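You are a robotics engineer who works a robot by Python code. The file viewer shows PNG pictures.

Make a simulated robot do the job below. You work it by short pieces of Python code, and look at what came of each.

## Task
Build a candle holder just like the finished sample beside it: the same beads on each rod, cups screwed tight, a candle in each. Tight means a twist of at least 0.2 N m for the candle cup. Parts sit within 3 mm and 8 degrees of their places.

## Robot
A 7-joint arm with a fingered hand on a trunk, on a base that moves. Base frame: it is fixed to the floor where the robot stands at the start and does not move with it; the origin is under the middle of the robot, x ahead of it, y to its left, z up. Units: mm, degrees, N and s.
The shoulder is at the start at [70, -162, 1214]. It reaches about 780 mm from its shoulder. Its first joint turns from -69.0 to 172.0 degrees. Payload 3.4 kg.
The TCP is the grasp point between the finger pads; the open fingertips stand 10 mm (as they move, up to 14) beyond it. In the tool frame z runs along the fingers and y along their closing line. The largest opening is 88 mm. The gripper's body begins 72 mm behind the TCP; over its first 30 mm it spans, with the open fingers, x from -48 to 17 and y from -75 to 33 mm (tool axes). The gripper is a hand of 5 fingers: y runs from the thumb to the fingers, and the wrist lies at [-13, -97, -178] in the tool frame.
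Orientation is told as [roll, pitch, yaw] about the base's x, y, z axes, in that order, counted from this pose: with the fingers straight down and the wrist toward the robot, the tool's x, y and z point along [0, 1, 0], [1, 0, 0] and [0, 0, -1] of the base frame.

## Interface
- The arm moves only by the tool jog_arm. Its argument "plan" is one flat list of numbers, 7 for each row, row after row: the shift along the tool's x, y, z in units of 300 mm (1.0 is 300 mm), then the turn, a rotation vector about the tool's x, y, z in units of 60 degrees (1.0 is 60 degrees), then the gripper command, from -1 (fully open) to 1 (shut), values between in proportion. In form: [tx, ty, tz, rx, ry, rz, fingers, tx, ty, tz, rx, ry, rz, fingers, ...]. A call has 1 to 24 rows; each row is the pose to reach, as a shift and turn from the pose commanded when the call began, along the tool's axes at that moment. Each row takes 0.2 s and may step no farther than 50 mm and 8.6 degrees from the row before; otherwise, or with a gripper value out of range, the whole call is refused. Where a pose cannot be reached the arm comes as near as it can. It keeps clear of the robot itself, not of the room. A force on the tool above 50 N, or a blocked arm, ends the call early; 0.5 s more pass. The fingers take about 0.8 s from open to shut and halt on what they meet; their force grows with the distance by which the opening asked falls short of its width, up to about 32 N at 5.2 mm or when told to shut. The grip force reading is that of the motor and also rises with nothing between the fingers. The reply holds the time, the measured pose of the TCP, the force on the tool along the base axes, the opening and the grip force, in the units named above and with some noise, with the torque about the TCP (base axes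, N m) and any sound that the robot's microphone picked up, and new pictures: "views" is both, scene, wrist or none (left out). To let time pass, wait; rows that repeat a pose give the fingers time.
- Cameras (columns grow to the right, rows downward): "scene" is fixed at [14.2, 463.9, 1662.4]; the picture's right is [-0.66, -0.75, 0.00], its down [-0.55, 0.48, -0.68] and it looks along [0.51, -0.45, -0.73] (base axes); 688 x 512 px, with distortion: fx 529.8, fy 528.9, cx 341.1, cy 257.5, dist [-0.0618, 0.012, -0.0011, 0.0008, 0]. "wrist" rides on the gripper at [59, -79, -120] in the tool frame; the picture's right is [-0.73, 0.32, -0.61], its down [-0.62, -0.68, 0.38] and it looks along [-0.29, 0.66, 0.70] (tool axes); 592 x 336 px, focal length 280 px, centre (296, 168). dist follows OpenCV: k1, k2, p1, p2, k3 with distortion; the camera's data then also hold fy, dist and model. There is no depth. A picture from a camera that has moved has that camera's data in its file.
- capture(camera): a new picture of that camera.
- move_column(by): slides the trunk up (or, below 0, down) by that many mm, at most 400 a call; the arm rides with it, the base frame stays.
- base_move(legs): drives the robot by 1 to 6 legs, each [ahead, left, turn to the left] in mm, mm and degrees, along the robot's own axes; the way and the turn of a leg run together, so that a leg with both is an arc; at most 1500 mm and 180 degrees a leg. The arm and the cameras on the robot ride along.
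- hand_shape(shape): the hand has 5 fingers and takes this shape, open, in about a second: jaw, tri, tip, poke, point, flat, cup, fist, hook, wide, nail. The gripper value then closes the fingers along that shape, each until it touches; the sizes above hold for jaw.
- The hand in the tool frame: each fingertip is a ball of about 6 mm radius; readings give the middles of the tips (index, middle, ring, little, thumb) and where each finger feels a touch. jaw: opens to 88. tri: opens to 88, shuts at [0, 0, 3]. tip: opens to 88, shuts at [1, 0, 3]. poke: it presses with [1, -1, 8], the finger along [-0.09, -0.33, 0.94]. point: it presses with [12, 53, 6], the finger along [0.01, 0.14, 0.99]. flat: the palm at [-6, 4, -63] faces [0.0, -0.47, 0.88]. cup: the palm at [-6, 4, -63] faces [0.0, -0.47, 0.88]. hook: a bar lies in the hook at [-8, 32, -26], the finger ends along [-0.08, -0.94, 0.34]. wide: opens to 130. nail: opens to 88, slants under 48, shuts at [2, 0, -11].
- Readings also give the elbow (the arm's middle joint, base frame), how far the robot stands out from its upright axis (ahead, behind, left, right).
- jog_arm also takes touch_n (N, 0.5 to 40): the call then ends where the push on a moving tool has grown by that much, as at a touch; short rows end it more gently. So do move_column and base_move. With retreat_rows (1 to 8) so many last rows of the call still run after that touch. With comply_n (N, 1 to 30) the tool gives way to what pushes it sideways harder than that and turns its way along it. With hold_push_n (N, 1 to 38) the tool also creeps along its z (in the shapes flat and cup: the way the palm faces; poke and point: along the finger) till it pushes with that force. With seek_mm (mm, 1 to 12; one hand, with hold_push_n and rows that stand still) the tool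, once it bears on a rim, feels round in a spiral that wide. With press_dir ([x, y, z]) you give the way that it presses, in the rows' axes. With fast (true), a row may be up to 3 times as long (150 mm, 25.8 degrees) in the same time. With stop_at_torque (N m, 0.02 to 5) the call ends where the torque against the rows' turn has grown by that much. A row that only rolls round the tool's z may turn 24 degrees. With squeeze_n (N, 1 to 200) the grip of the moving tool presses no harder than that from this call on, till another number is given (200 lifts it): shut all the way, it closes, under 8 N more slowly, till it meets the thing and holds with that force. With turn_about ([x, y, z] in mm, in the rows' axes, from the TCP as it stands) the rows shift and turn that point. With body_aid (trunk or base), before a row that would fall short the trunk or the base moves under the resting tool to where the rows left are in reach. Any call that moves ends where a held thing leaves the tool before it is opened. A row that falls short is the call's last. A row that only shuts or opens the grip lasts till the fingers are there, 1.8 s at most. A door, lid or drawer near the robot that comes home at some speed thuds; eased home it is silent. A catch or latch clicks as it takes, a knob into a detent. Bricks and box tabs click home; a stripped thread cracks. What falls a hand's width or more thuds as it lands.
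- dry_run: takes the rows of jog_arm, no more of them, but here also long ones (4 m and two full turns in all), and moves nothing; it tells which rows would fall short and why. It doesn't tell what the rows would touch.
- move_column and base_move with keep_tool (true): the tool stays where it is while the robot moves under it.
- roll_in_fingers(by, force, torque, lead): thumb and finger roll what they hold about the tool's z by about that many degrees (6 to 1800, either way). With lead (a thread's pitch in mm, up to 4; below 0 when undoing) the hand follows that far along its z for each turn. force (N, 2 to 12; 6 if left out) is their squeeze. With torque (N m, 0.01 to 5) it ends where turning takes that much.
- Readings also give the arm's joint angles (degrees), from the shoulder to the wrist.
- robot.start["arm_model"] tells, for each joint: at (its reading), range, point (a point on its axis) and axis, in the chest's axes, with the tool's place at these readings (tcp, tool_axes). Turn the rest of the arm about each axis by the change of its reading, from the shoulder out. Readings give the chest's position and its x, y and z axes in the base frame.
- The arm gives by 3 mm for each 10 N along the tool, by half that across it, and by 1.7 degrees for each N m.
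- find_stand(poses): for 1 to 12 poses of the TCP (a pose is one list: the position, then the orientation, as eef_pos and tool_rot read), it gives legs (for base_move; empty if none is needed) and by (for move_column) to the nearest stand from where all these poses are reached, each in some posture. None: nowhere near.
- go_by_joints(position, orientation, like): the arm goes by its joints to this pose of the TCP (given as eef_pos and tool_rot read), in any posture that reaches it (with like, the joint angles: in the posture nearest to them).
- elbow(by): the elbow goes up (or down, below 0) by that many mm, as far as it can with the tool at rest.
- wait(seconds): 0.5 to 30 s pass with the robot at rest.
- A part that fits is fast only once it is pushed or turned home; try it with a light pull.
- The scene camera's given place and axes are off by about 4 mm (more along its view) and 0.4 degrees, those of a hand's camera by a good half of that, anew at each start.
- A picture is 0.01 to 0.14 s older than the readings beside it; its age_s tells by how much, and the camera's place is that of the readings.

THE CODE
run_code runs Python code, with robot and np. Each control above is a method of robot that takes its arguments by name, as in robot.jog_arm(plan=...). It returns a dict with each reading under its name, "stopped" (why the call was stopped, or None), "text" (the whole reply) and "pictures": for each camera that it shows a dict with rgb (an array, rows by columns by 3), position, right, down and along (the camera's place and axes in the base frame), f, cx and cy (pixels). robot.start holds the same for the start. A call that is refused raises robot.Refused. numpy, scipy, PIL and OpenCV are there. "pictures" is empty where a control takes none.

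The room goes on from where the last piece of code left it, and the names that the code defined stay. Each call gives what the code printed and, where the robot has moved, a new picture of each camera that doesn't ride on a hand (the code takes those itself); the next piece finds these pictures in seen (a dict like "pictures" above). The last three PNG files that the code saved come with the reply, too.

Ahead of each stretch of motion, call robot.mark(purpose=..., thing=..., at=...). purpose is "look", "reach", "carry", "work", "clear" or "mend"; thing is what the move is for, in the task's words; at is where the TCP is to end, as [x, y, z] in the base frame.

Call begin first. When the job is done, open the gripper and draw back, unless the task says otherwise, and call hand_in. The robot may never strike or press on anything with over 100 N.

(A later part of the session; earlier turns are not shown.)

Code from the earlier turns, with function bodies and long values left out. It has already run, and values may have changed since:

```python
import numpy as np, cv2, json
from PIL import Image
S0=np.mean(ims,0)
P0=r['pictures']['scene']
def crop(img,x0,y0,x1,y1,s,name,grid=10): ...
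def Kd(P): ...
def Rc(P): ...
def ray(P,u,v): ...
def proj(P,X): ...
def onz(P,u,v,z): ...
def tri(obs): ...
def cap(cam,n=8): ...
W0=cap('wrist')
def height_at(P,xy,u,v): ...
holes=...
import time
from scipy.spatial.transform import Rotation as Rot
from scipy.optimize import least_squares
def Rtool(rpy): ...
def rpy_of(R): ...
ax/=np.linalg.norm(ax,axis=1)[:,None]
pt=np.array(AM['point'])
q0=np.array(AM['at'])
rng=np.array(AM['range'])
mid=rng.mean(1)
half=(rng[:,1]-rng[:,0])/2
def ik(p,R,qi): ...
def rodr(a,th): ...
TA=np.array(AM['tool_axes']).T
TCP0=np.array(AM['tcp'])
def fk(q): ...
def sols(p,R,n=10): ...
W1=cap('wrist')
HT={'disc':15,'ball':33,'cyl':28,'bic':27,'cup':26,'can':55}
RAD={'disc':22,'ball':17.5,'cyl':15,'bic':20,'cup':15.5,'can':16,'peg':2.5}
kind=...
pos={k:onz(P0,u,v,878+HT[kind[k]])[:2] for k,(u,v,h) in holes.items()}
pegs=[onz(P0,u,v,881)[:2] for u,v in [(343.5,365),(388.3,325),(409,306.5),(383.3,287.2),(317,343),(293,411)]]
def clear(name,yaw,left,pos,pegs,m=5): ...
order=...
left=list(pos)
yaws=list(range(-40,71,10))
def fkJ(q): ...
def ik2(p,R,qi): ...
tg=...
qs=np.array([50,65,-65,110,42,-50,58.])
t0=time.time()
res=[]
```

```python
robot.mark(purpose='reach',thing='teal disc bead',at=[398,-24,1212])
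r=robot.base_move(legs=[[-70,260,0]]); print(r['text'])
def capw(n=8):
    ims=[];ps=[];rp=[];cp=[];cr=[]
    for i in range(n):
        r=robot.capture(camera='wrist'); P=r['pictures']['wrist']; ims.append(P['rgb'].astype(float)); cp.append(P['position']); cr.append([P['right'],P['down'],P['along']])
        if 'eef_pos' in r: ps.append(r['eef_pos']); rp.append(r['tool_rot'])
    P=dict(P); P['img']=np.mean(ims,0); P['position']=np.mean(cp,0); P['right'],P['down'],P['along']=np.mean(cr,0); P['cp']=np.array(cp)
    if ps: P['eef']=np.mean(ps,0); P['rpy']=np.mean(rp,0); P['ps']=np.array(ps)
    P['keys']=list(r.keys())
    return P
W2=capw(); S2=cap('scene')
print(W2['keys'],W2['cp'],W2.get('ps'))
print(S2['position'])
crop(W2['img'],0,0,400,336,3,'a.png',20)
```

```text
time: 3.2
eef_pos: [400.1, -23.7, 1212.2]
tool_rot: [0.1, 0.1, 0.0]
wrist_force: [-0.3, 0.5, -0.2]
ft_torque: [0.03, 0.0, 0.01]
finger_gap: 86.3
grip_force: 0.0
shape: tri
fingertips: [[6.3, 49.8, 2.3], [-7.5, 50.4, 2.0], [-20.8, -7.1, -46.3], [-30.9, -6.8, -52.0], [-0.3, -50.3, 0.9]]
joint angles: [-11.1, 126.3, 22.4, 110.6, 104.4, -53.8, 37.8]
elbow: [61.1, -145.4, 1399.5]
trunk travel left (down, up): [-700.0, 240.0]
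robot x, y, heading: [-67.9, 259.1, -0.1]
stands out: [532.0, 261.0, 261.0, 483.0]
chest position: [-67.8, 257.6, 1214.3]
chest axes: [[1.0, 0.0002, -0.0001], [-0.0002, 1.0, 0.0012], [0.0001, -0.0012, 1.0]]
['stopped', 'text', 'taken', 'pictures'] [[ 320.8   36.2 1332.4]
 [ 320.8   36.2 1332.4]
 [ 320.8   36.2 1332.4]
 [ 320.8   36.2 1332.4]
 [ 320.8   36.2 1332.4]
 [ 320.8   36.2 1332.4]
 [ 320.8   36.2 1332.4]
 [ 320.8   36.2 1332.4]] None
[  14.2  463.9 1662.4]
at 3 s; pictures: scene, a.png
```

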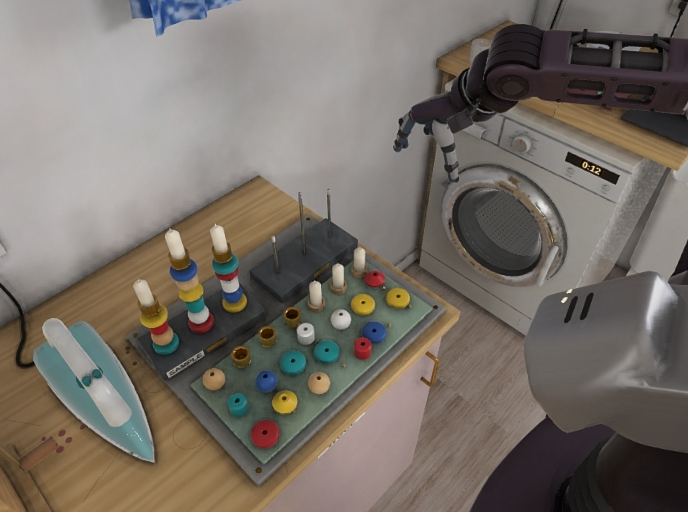

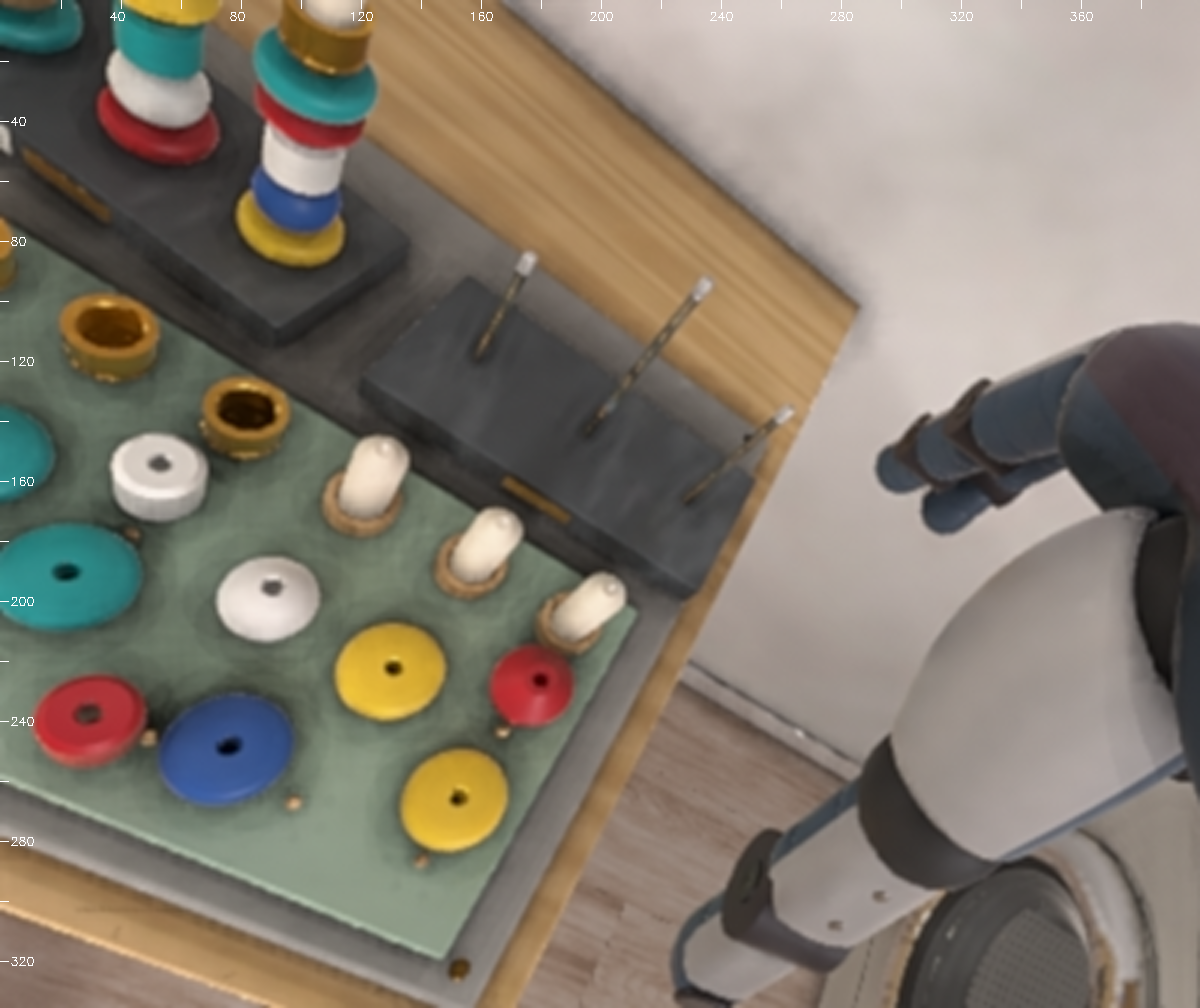

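```python
from scipy.spatial.transform import Slerp
ST={'r':None,'g':-1.0}
ST['r']={'eef_pos':[400.1,-23.7,1212.2],'tool_rot':[0.1,0.1,0.0],'joint angles':[-11.1,126.3,22.4,110.6,104.4,-53.8,37.8],'chest position':[-67.8,257.6,1214.3]}
LOG=[]
def cur():
    r=ST['r']; return np.array(r['eef_pos'],float),Rtool(r['tool_rot'])
def show(r,tips=False):
    s=f"t={r['time']} pos={r['eef_pos']} rot={r['tool_rot']} F={r['wrist_force']} T={r['ft_torque']} gap={r['finger_gap']} grip={r['grip_force']} q={np.round(r['joint angles']).astype(int).tolist()} stop={r['stopped']}"
    print(s)
    std=('time','eef_pos','tool_rot','wrist_force','ft_torque','finger_gap','grip_force','shape','fingertips','joint angles','elbow','trunk travel','robot x','stands out','chest ')
    for l in r['text'].split('\n'):
        if not l.startswith(std) or (tips and l.startswith('fingertips')): print('   |',l)
def upd(r,tips=False,quiet=False):
    ST['r']=r; LOG.append({k:v for k,v in r.items() if k!='pictures'})
    if not quiet: show(r,tips)
    return r
def gval(gap): return float(np.clip(1-2*gap/88.,-1,1))
def to_rows(poses,base=None):
    p0,Rr=base if base is not None else cur(); rows=[]
    for p,R,g in poses:
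        rows+=list(Rr.T@(np.array(p)-p0)/300)+list(np.degrees(Rot.from_matrix(Rr.T@R).as_rotvec())/60)+[float(g)]
    return [float(x) for x in rows]
def path(wps,R1=None,g1=None,step=40,astep=7.5,blend=25,ease=True,rot_span=(0,1),g_span=(0,1),nmin=1):
    """smooth path from the present pose through waypoints, corners rounded"""
    p0,Rr=cur(); pts=[p0]+[np.array(w,float) for w in wps]
    R1=Rr if R1 is None else R1; g0=ST['g']; g1=g0 if g1 is None else g1
    dense=[pts[0]]
    for i in range(1,len(pts)-1):
        a,b,c=pts[i-1],pts[i],pts[i+1]; la,lc=np.linalg.norm(a-b),np.linalg.norm(c-b)
        if la<1e-6 or lc<1e-6: continue
        A=b+(a-b)/la*min(blend,la/2); C=b+(c-b)/lc*min(blend,lc/2)
        for t in np.linspace(0,1,9): dense.append((1-t)**2*A+2*t*(1-t)*b+t*t*C)
    dense.append(pts[-1]); dense=np.array(dense)
    s=np.r_[0,np.cumsum(np.linalg.norm(np.diff(dense,axis=0),axis=1)+1e-9)]; L=s[-1]
    rv=Rot.from_matrix(Rr.T@R1).as_rotvec(); ang=np.degrees(np.linalg.norm(rv))
    for n in range(nmin,25):
        t=np.arange(1,n+1)/n
        u=(0.45*t+0.55*(3*t*t-2*t**3)) if (ease and n>2) else t
        fr=np.clip((u-rot_span[0])/(rot_span[1]-rot_span[0]),0,1)
        if np.diff(np.r_[0,u]).max()*L<=step and np.diff(np.r_[0,fr]).max()*ang<=astep: break
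    fg=np.clip((u-g_span[0])/(g_span[1]-g_span[0]),0,1)
    return [(np.array([np.interp(ui*L,s,dense[:,k]) for k in range(3)]),Rr@Rot.from_rotvec(rv*f).as_matrix(),g0+(g1-g0)*h) for ui,f,h in zip(u,fr,fg)]
def run(poses,tips=False,quiet=False,**kw):
    r=robot.jog_arm(plan=to_rows(poses),**kw); ST['g']=poses[-1][2]; return upd(r,tips,quiet)
def dry(poses): print(robot.dry_run(plan=to_rows(poses))['text'])
ps=path([[410,200,1050],[430,213,960],[430,213,890]],Rtool([0,0,30]),gval(56),rot_span=(0,.6))
print(len(ps)); dry(ps)
q1,e=ik2(np.array([410,200,1050.])-ST['r']['chest position'],Rtool([0,0,30]),qs); print(q1.round(0),e)
qa=np.array(ST['r']['joint angles'])
for t in np.linspace(0,1,9):
    P,R,_,pts=fkJ(qa+(q1-qa)*t); print((P+ST['r']['chest position']).round(0),rpy_of(R).round(0))
```

```text
14
would fall short: row 11, 12, 13, 14 (row 11: joint 1, 2 at its end (1 is at the shoulder); short by 24.0 mm and 0.0 degrees; another posture of the arm reaches the last pose; with body_aid the robot looks for a place from which the rows are in reach)
fingertips at the last pose, as now bent (base frame): [[469.0, 244.0, 887.0], [477.0, 232.0, 887.0], [436.0, 192.0, 935.0], [440.0, 183.0, 942.0], [387.0, 188.0, 888.0]]
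[ 104.   45. -104.  121.   66.  -57.   55.] 0.003914997897788903
[ 400.  -22. 1214.] [-0.  0.  0.]
[ 378.  -86. 1192.] [ 6. -1. -9.]
[ 367. -108. 1149.] [ 14.  -0. -14.]
[ 372.  -88. 1103.] [ 20.   2. -13.]
[ 388.  -35. 1069.] [25.  3. -8.]
[ 405.   37. 1053.] [26.  2.  1.]
[ 412.  111. 1048.] [22.  1. 11.]
[ 411.  169. 1049.] [13. -0. 21.]
[ 410.  200. 1050.] [ 0.  0. 30.]
at 3 s; pictures: scene
```

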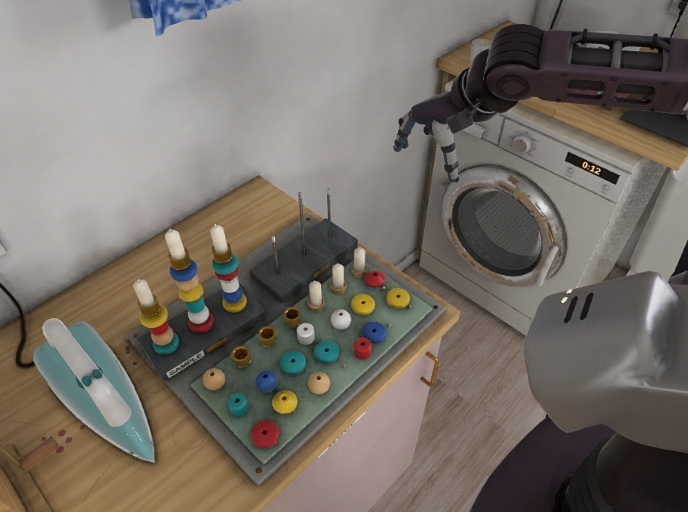

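```python
robot.mark(purpose='reach',thing='teal disc bead',at=[430,213,888])
r=upd(robot.go_by_joints(position=[410,205,1040],orientation=[0,0,30],like=[95,46,-98,121,60,-56,55]))
def capw(n=8):
    ims=[]
    for i in range(n):
        P=robot.capture(camera='wrist')['pictures']['wrist']; ims.append(P['rgb'].astype(float))
    P=dict(P); P['img']=np.mean(ims,0); r=ST['r']; P['eef']=np.array(r['eef_pos']); P['rpy']=np.array(r['tool_rot']); P['tips']=np.array(r['fingertips']); return P
W3=capw()
Rt=Rtool(W3['rpy']); print(Rt.T@(W3['position']-W3['eef']), (Rt.T@Rc(W3)).T.round(4))
for W,e,rp in [(W0,[468.0,-283.9,1212.0],[.1,.1,0]),(W1,[468.2,-283.8,1211.6],[.1,.1,0]),(W2,[400.1,-23.7,1212.2],[.1,.1,0])]:
    W['eef']=np.array(e);W['rpy']=np.array(rp); Rt=Rtool(rp); print(Rt.T@(W['position']-e),(Rt.T@Rc(W)).T.round(4).ravel())
crop(W3['img'],0,0,480,336,3,'a.png',20)
```

```text
t=7.2 pos=[408.8, 205.9, 1040.1] rot=[0.0, -0.1, 29.8] F=[-0.1, -1.0, 0.1] T=[-0.01, -0.01, 0.03] gap=86.3 grip=0.1 q=[94, 45, -94, 121, 62, -63, 54] stop=None
[  58.52104046  -78.6323252  -120.33742251] [[-0.7252  0.3239 -0.6076]
 [-0.625  -0.6798  0.3836]
 [-0.2888  0.658   0.6955]]
[  58.20841349  -78.70862171 -119.36139856] [-0.7249  0.3225 -0.6087 -0.6248 -0.6799  0.3838 -0.29    0.6586  0.6944]
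[  58.10858818  -78.70879624 -119.46157279] [-0.7255  0.3226 -0.6079 -0.6244 -0.68    0.3843 -0.2894  0.6584  0.6948]
[  60.10945536  -79.50966769 -119.95668435] [-0.7261  0.3222 -0.6074 -0.6237 -0.6806  0.3845 -0.2895  0.658   0.6951]
at 7 s; pictures: scene, a.png
```

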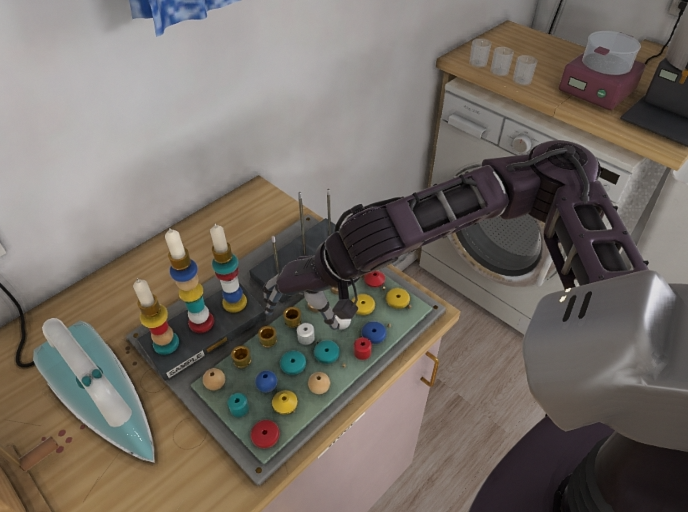

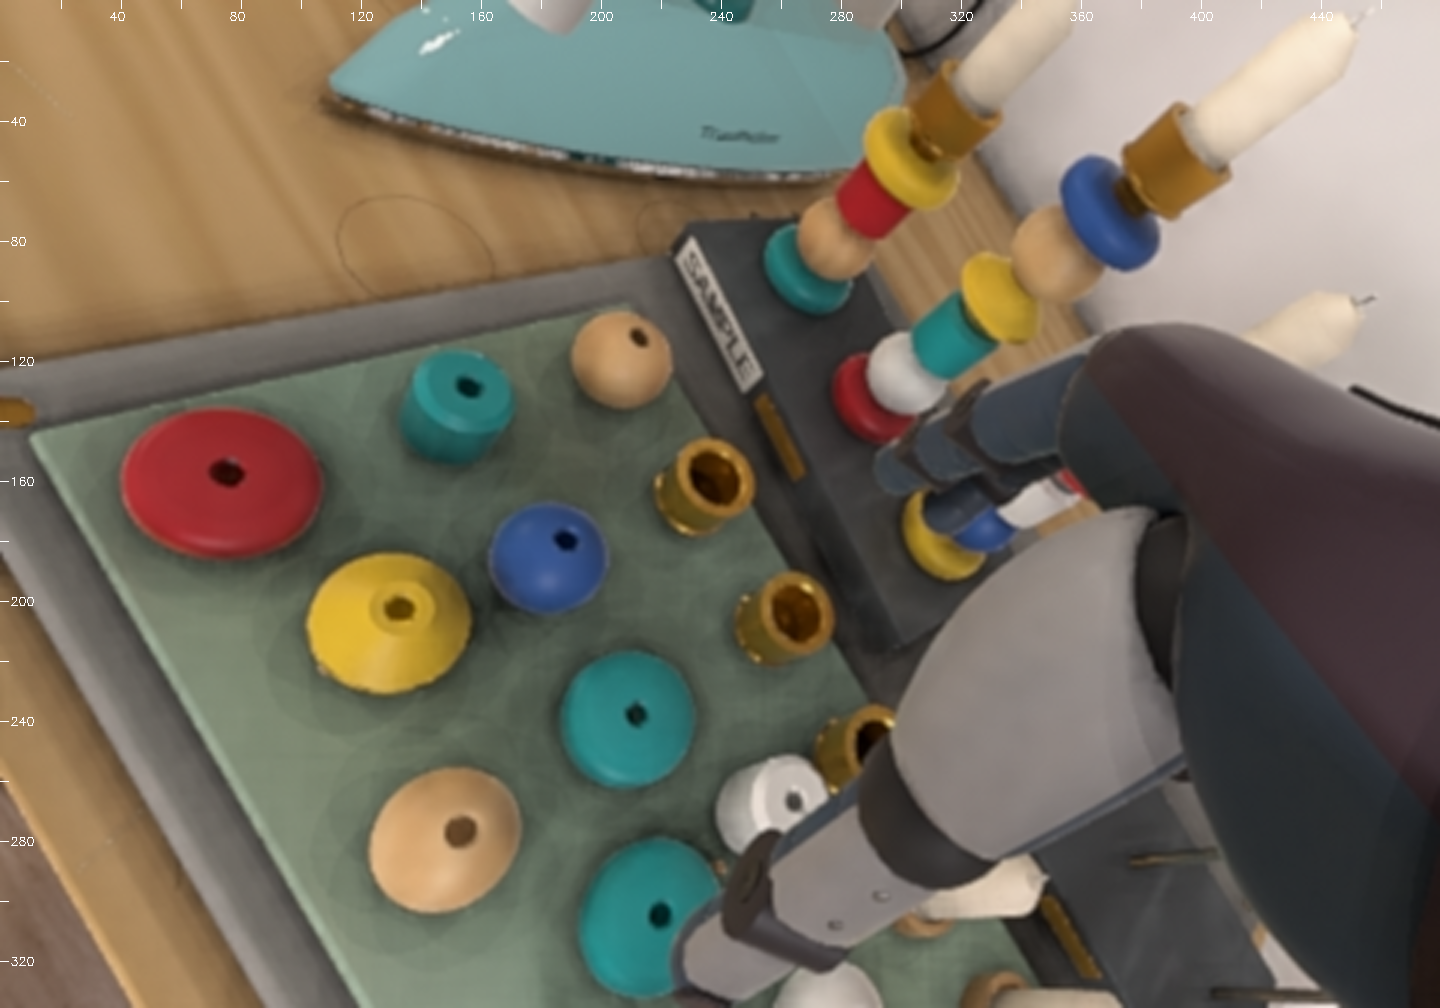

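```python
from scipy import ndimage as ndi
def blob(img,u,v,rad,s=8):
    R=int(rad*2+3); x0,y0=int(round(u))-R,int(round(v))-R
    pad=np.pad(img,((R,R),(R,R),(0,0)),mode='edge')
    p=pad[y0+R:y0+3*R+1,x0+R:x0+3*R+1].astype(np.float32)
    p=cv2.resize(p,None,fx=s,fy=s,interpolation=cv2.INTER_CUBIC).sum(2)
    yy,xx=np.mgrid[:p.shape[0],:p.shape[1]]; X=x0+(xx+.5)/s-.5; Y=y0+(yy+.5)/s-.5
    for it in range(3):
        d=np.hypot(X-u,Y-v); ring=np.median(p[(d>rad*1.45)&(d<rad*1.9)]); c=np.percentile(p[d<rad*.8],50)
        m=(p<(ring+c)/2)&(d<rad*1.7); lab,n=ndi.label(m)
        if n==0: return None
        l=np.bincount(lab[(d<rad*.8)&(lab>0)],minlength=2).argmax(); m=ndi.binary_fill_holes(lab==l)
        u,v=X[m].mean(),Y[m].mean()
    return u,v,np.sqrt(m.sum()/np.pi)/s
P0['img']=S0
VIEWS={'S':P0,'W0':W0,'W2':W2,'W3':W3}
OBS={}  # (view,point)->(u,v,sigma)
def addhole(vn,name,u,v,rad,sig=.3):
    b=blob(VIEWS[vn]['img'],u,v,rad); OBS[(vn,name)]=(b[0],b[1],sig); return b
for k,(u,v,h) in holes.items():
    if kind[k] in('cup','can'): continue
    print(k,np.round(addhole('S',k,u,v,2.1),1),end='; ')
for k,(u,v) in {'whitecyl':(53.2,153.8),'teald2':(21.5,190.2),'whiteball':(90.5,195.2),'yd1':(130.8,222.2),'redbic':(179.8,226.2),'yd2':(152.5,265.5),'blued':(75.8,248.2),'redcyl':(28.8,237.5),'scrFR':(152.5,322.5)}.items():
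    print(k,np.round(addhole('W2',k,u,v,3.2),1),end='; ')
for k,(X,Y) in {'reddisc':(227,472),'tealcyl':(469,386),'wood1':(639,336),'blueball':(566,540),'ybic':(399,608),'teald1':(636,714),'wood2':(460,831),'teald2':(660,915),'whitecyl':(794,801)}.items():
    print(k,np.round(addhole('W3',k,X/3-.5,Y/3-.5,4.2 if k!='wood1' else 3),1),end='; ')
print(addhole('S','scrFR',435,306.4,2.2),addhole('S','scrBR',307.6,218.6,2),)
man={('S','rodRt'):(328,188.8),('S','rodRb'):(329.3,236.3),('S','rodMt'):(299.3,192),('S','rodMb'):(304.2,253.8),('S','rodLt'):(272.8,236),('S','rodLb'):(277.5,272.5),('S','bc'):(325.4,217.8),('S','fc'):(357.3,239.7),('S','table'):(258.5,175),
('S','bl'):(248.9,270.5),('S','fl'):(280.9,295.5),('S','matFL'):(263.5,463),('S','matFR'):(431.5,308),('S','matBL'):(190.3,385),
('W0','rodRt'):(60,17.5),('W0','rodRb'):(58.8,85),('W0','scrBR'):(113.6,72.2),('W0','bc'):(104.5,83.5),('W0','fc'):(57.6,119.5),('W0','rodMb'):(4.5,50),('W0','table'):(190.8,37.4),('W0','matBR'):(24.5,126),
('W2','rodLt'):(175.5,84.8),('W2','rodMt'):(234.8,93.2),('W2','rodRt'):(262.5,135.8),('W2','rodLb'):(159.5,118.5),('W2','rodMb'):(195.5,144.2),('W2','rodRb'):(228.2,166.5),('W2','table'):(285.8,101.5),('W2','bl'):(156,92),('W2','fl'):(120,125),('W2','bc'):(251,158.5),('W2','matBR'):(211.5,203),('W2','matFR'):(147.5,318.5),
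('W3','matFL'):(9.5,145),('W3','matBL'):(208.5,100.8),('W3','rodLb'):(377,286.5),('W3','rodMb'):(404,330.5)}
for k,v in man.items(): OBS[k]=(*v,.7)
def corr(P,c):
    R=Rc(P); Q={k:v for k,v in P.items()}; Q['position']=np.array(P['position'])+R@c[:3]
    R2=R@Rot.from_rotvec(np.radians(c[3:6])).as_matrix(); Q['right'],Q['down'],Q['along']=R2.T; return Q
CAL={'S':np.zeros(6),'W':np.zeros(6)}; PTS={}; PV={}
def fastproj(P,R,o,X):
    Xc=(X-o)@R; x=Xc[:,0]/Xc[:,2]; y=Xc[:,1]/Xc[:,2]
    if 'dist' in P:
        k1,k2,p1,p2,k3=P['dist']; r2=x*x+y*y; f=1+k1*r2+k2*r2*r2+k3*r2**3
        x,y=x*f+2*p1*x*y+p2*(r2+2*x*x), y*f+p1*(r2+2*y*y)+2*p2*x*y
    return np.c_[P['f']*x+P['cx'],P.get('fy',P['f'])*y+P['cy']]
def BA(verbose=True,sp=.4,sr=.06):
    from collections import Counter
    cnt=Counter(p for v,p in OBS); names=[p for p in cnt if cnt[p]>=2]; vs=[v for v in VIEWS if any(k[0]==v for k in OBS)]; ws=[v for v in vs if v!='S']
    X0=np.array([PTS[p] if p in PTS else tri([(VIEWS[v],*OBS[(v,p)][:2]) for v in vs if (v,p) in OBS])[0] for p in names])
    D={v:([i for i,p in enumerate(names) if (v,p) in OBS],np.array([OBS[(v,p)] for p in names if (v,p) in OBS]),Rc(VIEWS[v])) for v in vs}
    def f(x,det=False):
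        X=x[14+6*len(ws):].reshape(-1,3); res=[x[:3]/4,x[3:6]/.4,x[6:9]/2.5,x[9:12]/.25,x[12:14]/.4]; dd={}
        for v in vs:
            idx,o,R=D[v]; c=x[:6] if v=='S' else x[6:12]+x[14+6*ws.index(v):20+6*ws.index(v)]
            if v!='S': e=x[14+6*ws.index(v):20+6*ws.index(v)]; k=3 if v=='W0' else 1; res+= [e[:3]/sp/k,e[3:]/sr/k]
            if not idx: continue
            uv=fastproj(VIEWS[v],R@Rot.from_rotvec(np.radians(c[3:])).as_matrix(),VIEWS[v]['position']+R@c[:3],X[idx])
            e=uv-o[:,:2]; res.append((e/o[:,2:]).ravel()); dd[v]=(idx,e)
        return dd if det else np.concatenate(res)
    s=least_squares(f,np.r_[CAL['S'],CAL['W'],0,0,np.zeros(6*len(ws)),X0.ravel()],loss='soft_l1',f_scale=2.)
    x=s.x; CAL['S']=x[:6]; CAL['W']=x[6:12]; cov=np.linalg.inv(s.jac.T@s.jac); sd=np.sqrt(np.diag(cov))
    for i,v in enumerate(ws): PV[v]=x[14+6*i:20+6*i]
    X=x[14+6*len(ws):].reshape(-1,3); SD=sd[14+6*len(ws):].reshape(-1,3)
    for p,Xi in zip(names,X): PTS[p]=Xi
    print('S',x[:6].round(2),'W',x[6:12].round(2),'sd',sd[6:12].round(2))
    for v,(idx,e) in f(x,True).items():
        print(v,'rms',np.sqrt((e**2).mean()).round(2),[(names[i],ei.round(1).tolist()) for i,ei in zip(idx,e) if np.abs(ei).max()>.9],PV.get(v,np.zeros(1)).round(2))
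    if verbose:
        for p,Xi,si in zip(names,X,SD): print(p,Xi.round(1),si.round(1))
print(); BA()
```

```text
wood1 [211.7 373.7   2. ]; tealcyl [236.7 400.3   2.2]; reddisc [264.3 431.9   2.4]; blueball [264.8 375.7   2.1]; ybic [283.7 398.    2.2]; wood2 [318.2 377.5   1.9]; teald1 [292.4 360.4   2. ]; teald2 [326.3 349.6   1.9]; whitecyl [305.  328.7   1.8]; whiteball [340.4 313.8   1.8]; redcyl [362.4 343.4   2. ]; blued [373.6 330.1   1.9]; yd1 [362.7 302.1   1.8]; yd2 [397.8 295.9   1.8]; redbic [374.6 273.9   1.9]; whitecyl [ 52.7 154.2   3.1]; teald2 [ 21.7 190.3   3.5]; whiteball [ 90.4 195.4   3. ]; yd1 [130.7 222.4   2.7]; redbic [179.8 226.3   2.6]; yd2 [152.4 265.7   2.7]; blued [ 76.  248.5   3.2]; redcyl [ 28.7 237.7   4.1]; scrFR [152.2 321.9   3.7]; reddisc [ 75.1 157.4   4.9]; tealcyl [155.8 128.7   3.7]; wood1 [212.6 112.1   2.8]; blueball [188.2 179.7   3.4]; ybic [132.7 202.6   4.5]; teald1 [211.6 237.9   3.6]; wood2 [153.2 276.9   5.3]; teald2 [219.6 304.8   4. ]; whitecyl [264.2 267.    3.2]; (np.float64(434.93292502951596), np.float64(306.6932556080283), np.float64(2.0524698292456347)) (np.float64(307.63546296296295), np.float64(218.74287037037038), np.float64(1.8322594196359498))

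S [-2.13  1.91  1.49  0.35 -0.33  0.33] W [ 4.21  0.46  1.28  0.18 -0.56 -0.03] sd [2.59 2.03 2.42 0.22 0.29 0.17]
S rms 3.1 [('rodMb', [12.5, -11.1]), ('rodLb', [13.5, -11.5])] [0.]
W0 rms 0.28 [] [-1.02 -0.5  -1.37  0.2  -0.42  0.05]
W2 rms 1.61 [('rodMb', [8.9, 5.1]), ('rodLb', [-0.1, 1.1])] [ 0.3   0.14 -0.01 -0.05  0.06  0.01]
W3 rms 7.0 [('rodMb', [-1.6, -21.9]), ('rodLb', [-0.5, -28.1])] [-0.09 -0.08  0.18  0.04 -0.04 -0.02]
wood1 [489.  337.3 917.8] [3.2 2.5 3.5]
tealcyl [426.3 332.  912.6] [3.  2.4 3.4]
reddisc [362.5 326.9 896.5] [2.7 2.3 3.5]
blueball [430.6 274.4 917.1] [3.  2.3 3.5]
ybic [383.5 273.  908.1] [2.7 2.2 3.5]
wood2 [372.8 211.4 915.1] [2.7 2.1 3.7]
teald1 [435.4 217.1 897.2] [3.1 2.3 4.1]
teald2 [415.3 160.3 895.5] [3.1 2.2 3.8]
whitecyl [463.9 167.3 911.5] [3.4 2.3 3.7]
whiteball [445.7 101.2 915.2] [3.2 2.3 3.8]
redcyl [375.6 112.7 912. ] [2.9 2.1 3.8]
blued [391.4  71.1 895. ] [3.  2.2 3.9]
yd1 [450.   43.6 896. ] [3.3 2.4 4. ]
yd2 [418.1 -15.3 895.6] [3.2 2.5 4.2]
redbic [478.1 -12.1 908.8] [3.5 2.7 4.1]
scrFR [364.7 -61.3 875.3] [3.  2.6 4.4]
scrBR [706.4 -30.6 881.6] [4.8 3.5 4.7]
rodRt [ 617.2  -18.6 1026.5] [3.7 3.  3.6]
rodRb [616.8 -18.  903.2] [4.2 3.2 4.5]
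rodMt [ 613.6   49.6 1057.5] [4.3 2.8 3.9]
rodMb [594.9  32.3 933.9] [4.  3.6 3.7]
rodLt [607.3 119.3 998.8] [4.2 2.7 4. ]
rodLb [575.1 107.9 951.8] [4.2 2.9 3.6]
bc [665.2 -46.7 902.6] [4.6 3.3 4.6]
fc [574.7 -54.7 901. ] [4.  3.2 4.5]
table [915.3 -45.3 870.7] [7.  4.2 5.6]
bl [653.2 156.5 895.6] [4.8 3.  4.8]
fl [558.1 149.  900.5] [4.1 2.7 4.6]
matFL [329.8 354.1 881.9] [2.7 2.4 3.8]
matFR [365.4 -53.  877.6] [3.1 2.8 5.2]
matBL [515.2 370.  884.4] [3.8 2.8 4.2]
matBR [548.6 -34.2 887.3] [4.  3.  5.2]
at 7 s; pictures: none, as the robot has not moved
```

```python
OBS[('W3','rodRb')]=OBS.pop(('W3','rodMb')); OBS[('W3','rodMb')]=OBS.pop(('W3','rodLb'))
GROUPS=[['teald1','teald2','reddisc','blued','yd1','yd2'],['wood1','wood2','blueball','whiteball'],['tealcyl','whitecyl','redcyl'],['ybic','redbic'],['scrFR','scrBR'],['rodLb','rodMb','rodRb'],['bc','fc','bl','fl'],['matFL','matFR','matBL','matBR']]
def BA(verbose=True,sp=.4,sr=.06):
    from collections import Counter
    cnt=Counter(p for v,p in OBS); names=[p for p in cnt if cnt[p]>=2]; vs=[v for v in VIEWS if any(k[0]==v for k in OBS)]; ws=[v for v in vs if v!='S']
    X0=np.array([PTS[p] if p in PTS else tri([(VIEWS[v],*OBS[(v,p)][:2]) for v in vs if (v,p) in OBS])[0] for p in names])
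    D={v:([i for i,p in enumerate(names) if (v,p) in OBS],np.array([OBS[(v,p)] for p in names if (v,p) in OBS]),Rc(VIEWS[v])) for v in vs}
    G=[[names.index(p) for p in g if p in names] for g in GROUPS]; V=[(names.index(f'rod{a}t'),names.index(f'rod{a}b')) for a in 'LMR']
    n0=12+6*len(ws)
    def f(x,det=False):
        X=x[n0:].reshape(-1,3); res=[x[:3]/4,x[3:6]/.4,x[6:9]/2.,x[9:12]/.25]; dd={}
        for g in G: res.append((X[g,2]-X[g,2].mean())/.3)
        for a,b in V: res.append((X[a,:2]-X[b,:2])/.3)
        for v in vs:
            idx,o,R=D[v]
            if v=='S': c=x[:6]
            else:
                e=x[12+6*ws.index(v):18+6*ws.index(v)]; c=x[6:12]+e; k=3 if v=='W0' else 1; res+= [e[:3]/sp/k,e[3:]/sr/k]
            if not idx: continue
            uv=fastproj(VIEWS[v],R@Rot.from_rotvec(np.radians(c[3:])).as_matrix(),VIEWS[v]['position']+R@c[:3],X[idx])
            e=uv-o[:,:2]; res.append((e/o[:,2:]).ravel()); dd[v]=(idx,e)
        return dd if det else np.concatenate(res)
    s=least_squares(f,np.r_[CAL['S'],CAL['W'],np.zeros(6*len(ws)),X0.ravel()],loss='soft_l1',f_scale=2.)
    x=s.x; CAL['S']=x[:6]; CAL['W']=x[6:12]; cov=np.linalg.inv(s.jac.T@s.jac); sd=np.sqrt(np.diag(cov))
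    for i,v in enumerate(ws): PV[v]=x[12+6*i:18+6*i]
    X=x[n0:].reshape(-1,3); SD=sd[n0:].reshape(-1,3)
    for p,Xi in zip(names,X): PTS[p]=Xi
    print('S',x[:6].round(2),'W',x[6:12].round(2),'sd',sd[6:12].round(2))
    for v,(idx,e) in f(x,True).items():
        print(v,'rms',np.sqrt((e**2).mean()).round(2),[(names[i],ei.round(1).tolist()) for i,ei in zip(idx,e) if np.abs(ei).max()>.9],PV.get(v,np.zeros(1)).round(2))
    if verbose:
        for p,Xi,si in zip(names,X,SD): print(p,Xi.round(1),si.round(1))
BA()
def t2w(W,pt_): return W['eef']+Rtool(W['rpy'])@np.array(pt_)
Wc=corr(W3,CAL['W'])
print(proj(W3,[t2w(W3,t) for t in W3['tips'][[0,1,4]]]),proj(Wc,[t2w(W3,t) for t in W3['tips'][[0,1,4]]]))
def overlay(img,box,s,name,pts=(),circ=(),polys=()):
    x0,y0,x1,y1=box
    im=cv2.resize(np.clip(img[y0:y1,x0:x1],0,255).astype(np.uint8),None,fx=s,fy=s,interpolation=cv2.INTER_CUBIC)
    T=lambda p:(int(round(((p[0]-x0+.5)*s-.5)*8)),int(round(((p[1]-y0+.5)*s-.5)*8)))
    for p in pts: cv2.circle(im,T(p),16,(255,0,255),-1,cv2.LINE_AA,3)
    for p,r in circ: cv2.circle(im,T(p),int(r*s*8),(0,255,0),1,cv2.LINE_AA,3)
    for pl in polys: cv2.polylines(im,[np.array([T(p) for p in pl])],False,(0,255,0),1,cv2.LINE_AA,3)
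    g=10 if s>3 else 20
    for x in range((x0//g+1)*g,x1,g):
        X=int((x-x0+.5)*s); cv2.line(im,(X,0),(X,8),(255,255,255),1); cv2.putText(im,str(x),(X-12,20),0,0.35,(255,255,255),1)
    for y in range((y0//g+1)*g,y1,g):
        Y=int((y-y0+.5)*s); cv2.line(im,(0,Y),(8,Y),(255,255,255),1); cv2.putText(im,str(y),(10,Y+4),0,0.35,(255,255,255),1)
    if name: Image.fromarray(im).save(name)
    return im
def tipcirc(W,P):
    X=np.array([t2w(W,t) for t in W['tips'][[0,1,4]]]); d=(X-P['position'])@P['along']
    return [(p,6*280/di) for p,di in zip(proj(P,X),d)]
W1['tips']=W3['tips']
overlay(W1['img'],(210,120,360,336),5,'a.png',circ=tipcirc(W1,corr(W1,CAL['W'])),pts=[c[0] for c in tipcirc(W1,W1)]);
```

```text
S [-0.67 -0.51  0.76  0.1  -0.37  0.21] W [ 0.67  0.11  0.43 -0.12 -0.16 -0.12] sd [1.63 1.56 1.82 0.18 0.16 0.14]
S rms 0.23 [] [0.]
W0 rms 0.24 [] [-0.57 -0.28 -0.46  0.09 -0.19  0.05]
W2 rms 0.34 [('rodLt', [1.0, -0.1])] [ 0.15  0.07 -0.03 -0.01  0.01 -0.02]
W3 rms 0.14 [] [-0.06 -0.03  0.1  -0.01 -0.    0.  ]
wood1 [489.3 337.5 914. ] [2.4 2.  2.5]
tealcyl [425.5 331.9 910. ] [2.1 1.9 2.5]
reddisc [361.6 326.9 893.8] [1.9 1.8 2.6]
blueball [430.  274.2 914. ] [2.1 1.8 2.6]
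ybic [382.2 272.8 906.1] [1.9 1.7 2.6]
wood2 [370.9 211.2 914. ] [1.8 1.6 2.6]
teald1 [434.9 216.4 893.7] [2.1 1.8 2.6]
teald2 [413.9 159.6 893.7] [2.  1.7 2.6]
whitecyl [462.5 166.5 910. ] [2.1 1.8 2.5]
whiteball [444.3 101.  913.9] [2.  1.8 2.5]
redcyl [374.4 112.6 910.1] [1.9 1.6 2.5]
blued [390.   71.  893.7] [1.9 1.7 2.6]
yd1 [448.9  43.2 893.7] [2.1 1.8 2.6]
yd2 [416.7 -15.6 893.7] [2.1 1.8 2.6]
redbic [477.2 -12.7 906.1] [2.2 2.  2.7]
scrFR [363.  -61.7 873.6] [2.  1.8 2.9]
scrBR [710.4 -33.6 873.6] [3.3 2.6 2.9]
rodRt [ 619.7  -20.2 1021.1] [2.6 2.3 2.5]
rodRb [619.7 -20.2 896.2] [2.6 2.3 2.6]
rodMt [ 614.1   49.5 1054.4] [2.7 2.2 2.6]
rodMb [614.2  49.4 896.2] [2.7 2.3 2.6]
rodLt [609.5 119.  993.5] [2.8 2.2 2.8]
rodLb [609.6 119.  896.2] [2.8 2.2 2.6]
bc [669.  -49.4 894.6] [3.1 2.5 2.9]
fc [576.9 -57.4 894.6] [2.7 2.3 2.9]
table [924.1 -49.3 860.4] [5.1 3.3 4. ]
bl [651.5 156.  894.6] [3.2 2.4 2.9]
fl [559.  148.8 894.6] [2.7 2.2 2.9]
matFL [328.9 354.2 878.9] [1.9 1.9 2.8]
matFR [363.4 -52.4 878.9] [2.1 1.9 2.8]
matBL [516.7 370.5 878.9] [2.7 2.3 2.8]
matBR [551.2 -36.1 878.9] [2.6 2.2 2.8]
[[303.51209762 156.46588723]
 [318.7108729  168.70813843]
 [245.11331733 317.2749068 ]] [[303.31618805 155.71132527]
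 [318.54938359 168.02059696]
 [243.90493349 316.63269566]]
at 7 s; pictures: a.png
```

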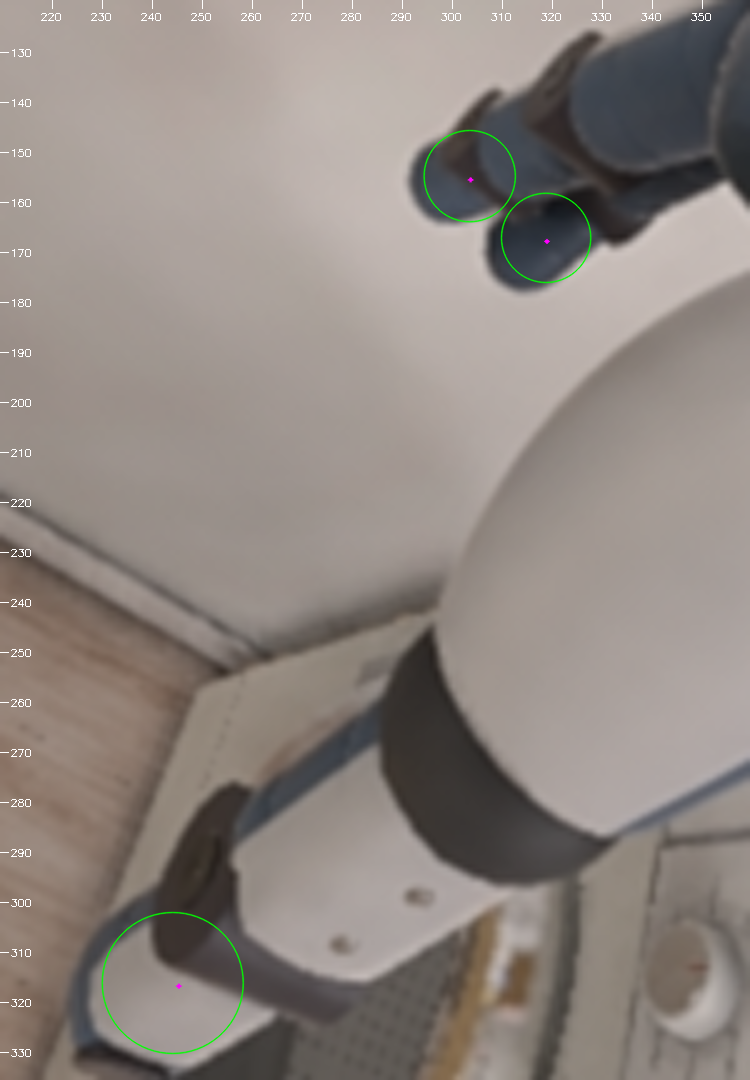

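```python
ps=path([[434.9,216.4,975],[434.9,216.4,925]],Rtool([0,0,30]),gval(56),step=30)
r=run(ps,tips=True)
W4=capw(); VIEWS['W4']=W4
Rt=Rtool(W4['rpy']); print(Rt.T@(W4['position']-W4['eef']))
Wc=corr(W4,CAL['W'])
overlay(W4['img'],(0,0,480,336),3,'a.png',pts=proj(Wc,[PTS[k] for k in PTS if (PTS[k]-Wc['position'])@Wc['along']>50]),circ=tipcirc(W4,Wc));
```

```text
t=8.9 pos=[434.2, 214.3, 924.1] rot=[0.0, 0.1, 30.4] F=[0.2, 0.1, -0.1] T=[-0.05, 0.03, -0.02] gap=52.7 grip=0.2 q=[79, 40, -99, 109, 46, -53, 55] stop=None
   | fingertips: [[7.0, 31.7, 2.5], [-8.2, 31.7, 2.8], [-20.6, -5.9, -47.1], [-30.7, -7.7, -51.6], [0.1, -31.3, 2.8]]
   | joints allow a turn about the tool's z of: [130.0, -30.0]
[  59.09043368  -78.00298063 -119.7640416 ]
at 9 s; pictures: scene, a.png
```

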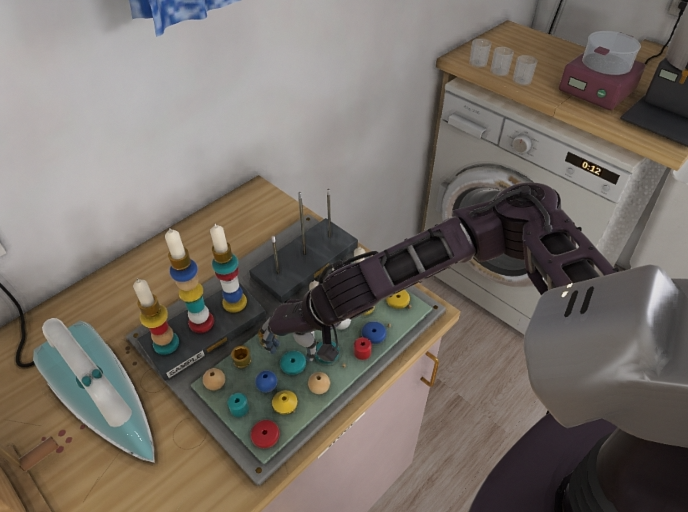

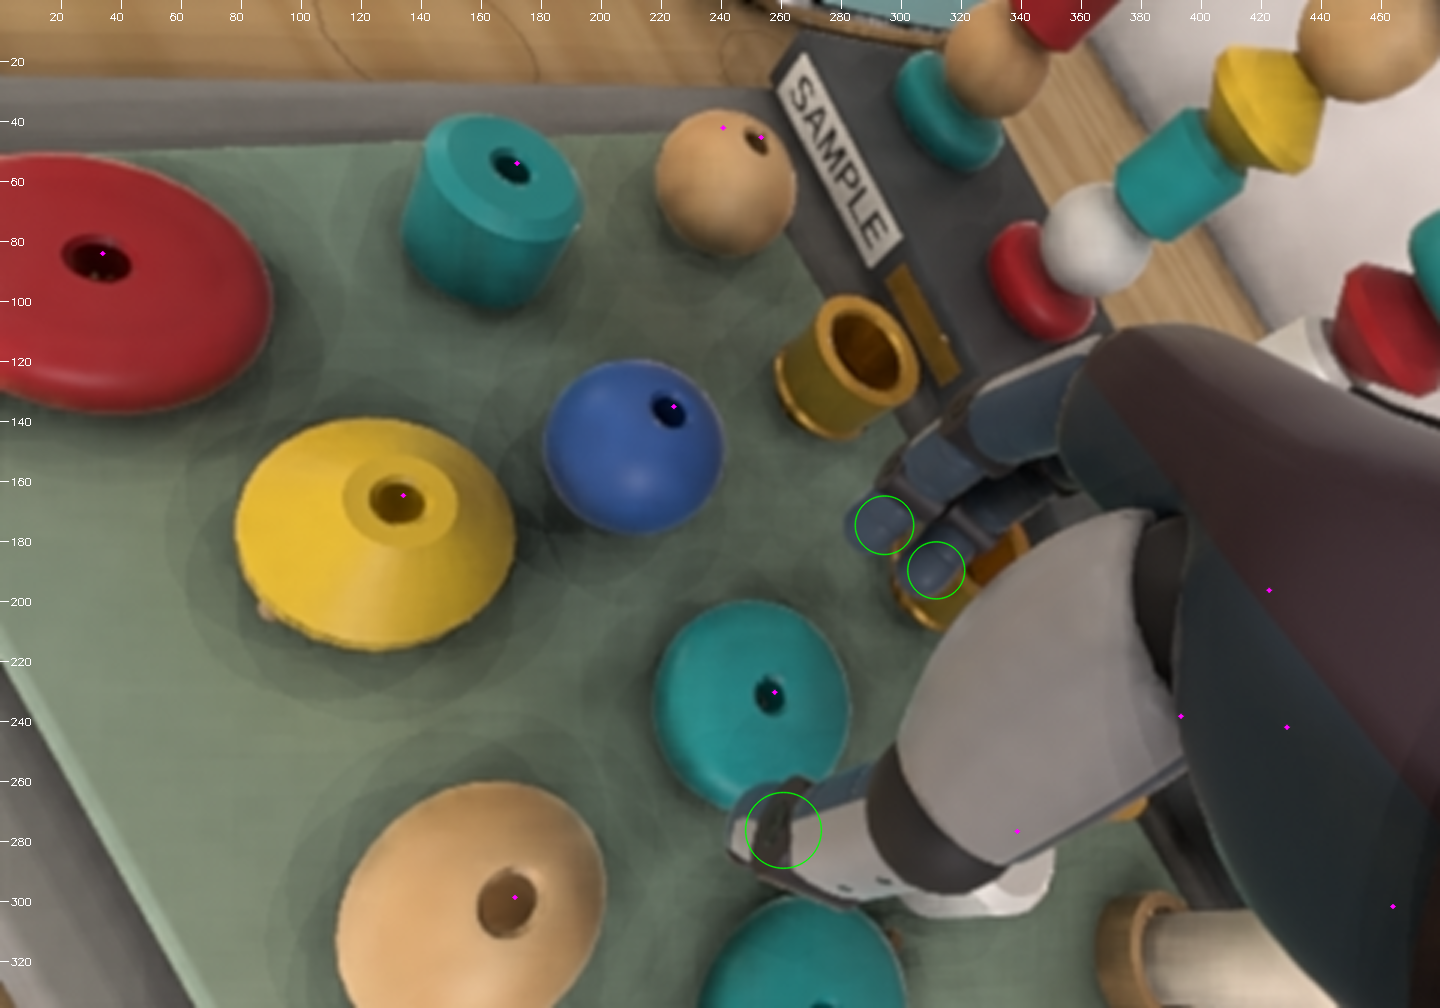

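```python
Wc=corr(W4,CAL['W'])
def autoobs(vn,names,sig=.3,hr=3.5):
    P=corr(VIEWS[vn],CAL['W'])
    for k in names:
        u,v=proj(P,PTS[k])[0]; d=(PTS[k]-P['position'])@P['along']; rad=hr*280/d*.95
        b=blob(VIEWS[vn]['img'],u,v,rad)
        if b is None: print('no blob',k); continue
        OBS[(vn,k)]=(b[0],b[1],sig); print(k,np.round([b[0]-u,b[1]-v],1),'r',round(b[2]*d/280,1),end='; ')
    print()
autoobs('W4',['reddisc','tealcyl','wood1','blueball','ybic','teald1','wood2'])
BA()
def circle3(c,r,n=60):
    a=np.linspace(0,2*np.pi,n); return np.array(c)+np.c_[r*np.cos(a),r*np.sin(a),0*a]
def camof(vn): return corr(VIEWS[vn],CAL['W']+PV.get(vn,0)) if vn!='S' else corr(P0,CAL['S'])
Wc=camof('W4'); pl=[]
for k,rr in {'teald1':[(0,3.5),(-7,22)],'reddisc':[(0,3.5),(-7,22)],'tealcyl':[(0,3.5),(-2,15),(-28,15)],'ybic':[(0,3.5),(-13,20)],'wood2':[(0,3.5)],'blueball':[(0,3.5)]}.items():
    for dz,r_ in rr: pl.append(proj(Wc,circle3(PTS[k]+[0,0,dz],r_)))
def sphere_out(P,c,r):
    d=np.array(c)-P['position']; L=np.linalg.norm(d); n=d/L; a=np.cross(n,[0,0,1.]); a/=np.linalg.norm(a); b=np.cross(n,a); t=np.linspace(0,2*np.pi,60)
    return np.array(c)-n*r*r/L+r*np.sqrt(1-r*r/L/L)*(np.outer(np.cos(t),a)+np.outer(np.sin(t),b))
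for k in ('wood2','blueball','wood1'): pl.append(proj(Wc,sphere_out(Wc,PTS[k]-[0,0,17],17.5)))
overlay(W4['img'],(0,20,330,336),4,'a.png',polys=pl);
```

```text
reddisc [-1.9  2.5] r 4.0; tealcyl [-2.1  1.7] r 3.1; wood1 [-1.5  1.7] r 2.7; blueball [-1.7  1.9] r 3.0; ybic [-2.2  2.5] r 3.8; teald1 [-1.7  1.6] r 3.3; wood2 [-2.8  2.5] r 4.2; 
S [-1.2  -0.48  0.13  0.09 -0.35  0.2 ] W [ 1.27 -0.34  1.33 -0.19 -0.22 -0.16] sd [1.66 1.54 1.82 0.17 0.14 0.14]
S rms 0.23 [] [0.]
W0 rms 0.25 [] [-0.45 -0.17 -0.36  0.07 -0.14  0.04]
W2 rms 0.34 [('rodLt', [0.9, -0.1])] [ 0.2   0.11  0.01 -0.01  0.02 -0.02]
W3 rms 0.15 [] [-0.42  0.22  0.06 -0.03 -0.03 -0.  ]
W4 rms 0.05 [] [ 0.29 -0.35  0.03  0.02  0.01  0.01]
wood1 [490.1 337.5 912.4] [1.9 1.9 2.3]
tealcyl [425.9 332.1 908.6] [1.8 1.8 2.3]
reddisc [362.  327.  892.2] [1.6 1.7 2.3]
blueball [430.7 274.2 912.5] [1.7 1.7 2.3]
ybic [382.7 272.8 904.5] [1.6 1.6 2.4]
wood2 [371.4 211.  912.4] [1.5 1.6 2.3]
teald1 [435.5 216.2 892.2] [1.7 1.7 2.3]
teald2 [414.5 159.3 892.3] [1.6 1.7 2.3]
whitecyl [463.2 166.2 908.6] [1.7 1.8 2.3]
whiteball [445.  100.6 912.4] [1.7 1.8 2.3]
redcyl [374.9 112.2 908.7] [1.6 1.6 2.3]
blued [390.5  70.4 892.2] [1.7 1.7 2.3]
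yd1 [449.6  42.6 892.2] [1.8 1.8 2.3]
yd2 [417.3 -16.3 892.2] [1.8 1.8 2.3]
redbic [478.  -13.4 904.5] [1.9 1.9 2.4]
scrFR [363.5 -62.6 872.1] [1.8 1.7 2.6]
scrBR [711.6 -34.4 872. ] [2.6 2.6 2.7]
rodRt [ 620.7  -20.9 1020. ] [2.2 2.3 2.4]
rodRb [620.7 -20.9 894.8] [2.2 2.3 2.4]
rodMt [ 615.1   48.9 1053.4] [2.2 2.2 2.5]
rodMb [615.1  48.9 894.7] [2.2 2.2 2.4]
rodLt [610.5 118.6 992.3] [2.3 2.2 2.7]
rodLb [610.6 118.6 894.8] [2.3 2.2 2.4]
bc [670.  -50.2 893.1] [2.6 2.5 2.7]
fc [577.8 -58.1 893.1] [2.3 2.3 2.7]
table [925.8 -50.1 858.5] [4.4 3.2 3.8]
bl [652.5 155.6 893.1] [2.6 2.4 2.7]
fl [559.9 148.4 893.2] [2.2 2.2 2.7]
matFL [329.2 354.4 877.4] [1.6 1.8 2.6]
matFR [363.8 -53.3 877.4] [1.9 1.9 2.6]
matBL [517.3 370.6 877.4] [2.3 2.1 2.6]
matBR [552.  -36.8 877.4] [2.2 2.2 2.6]
at 9 s; pictures: a.png
```

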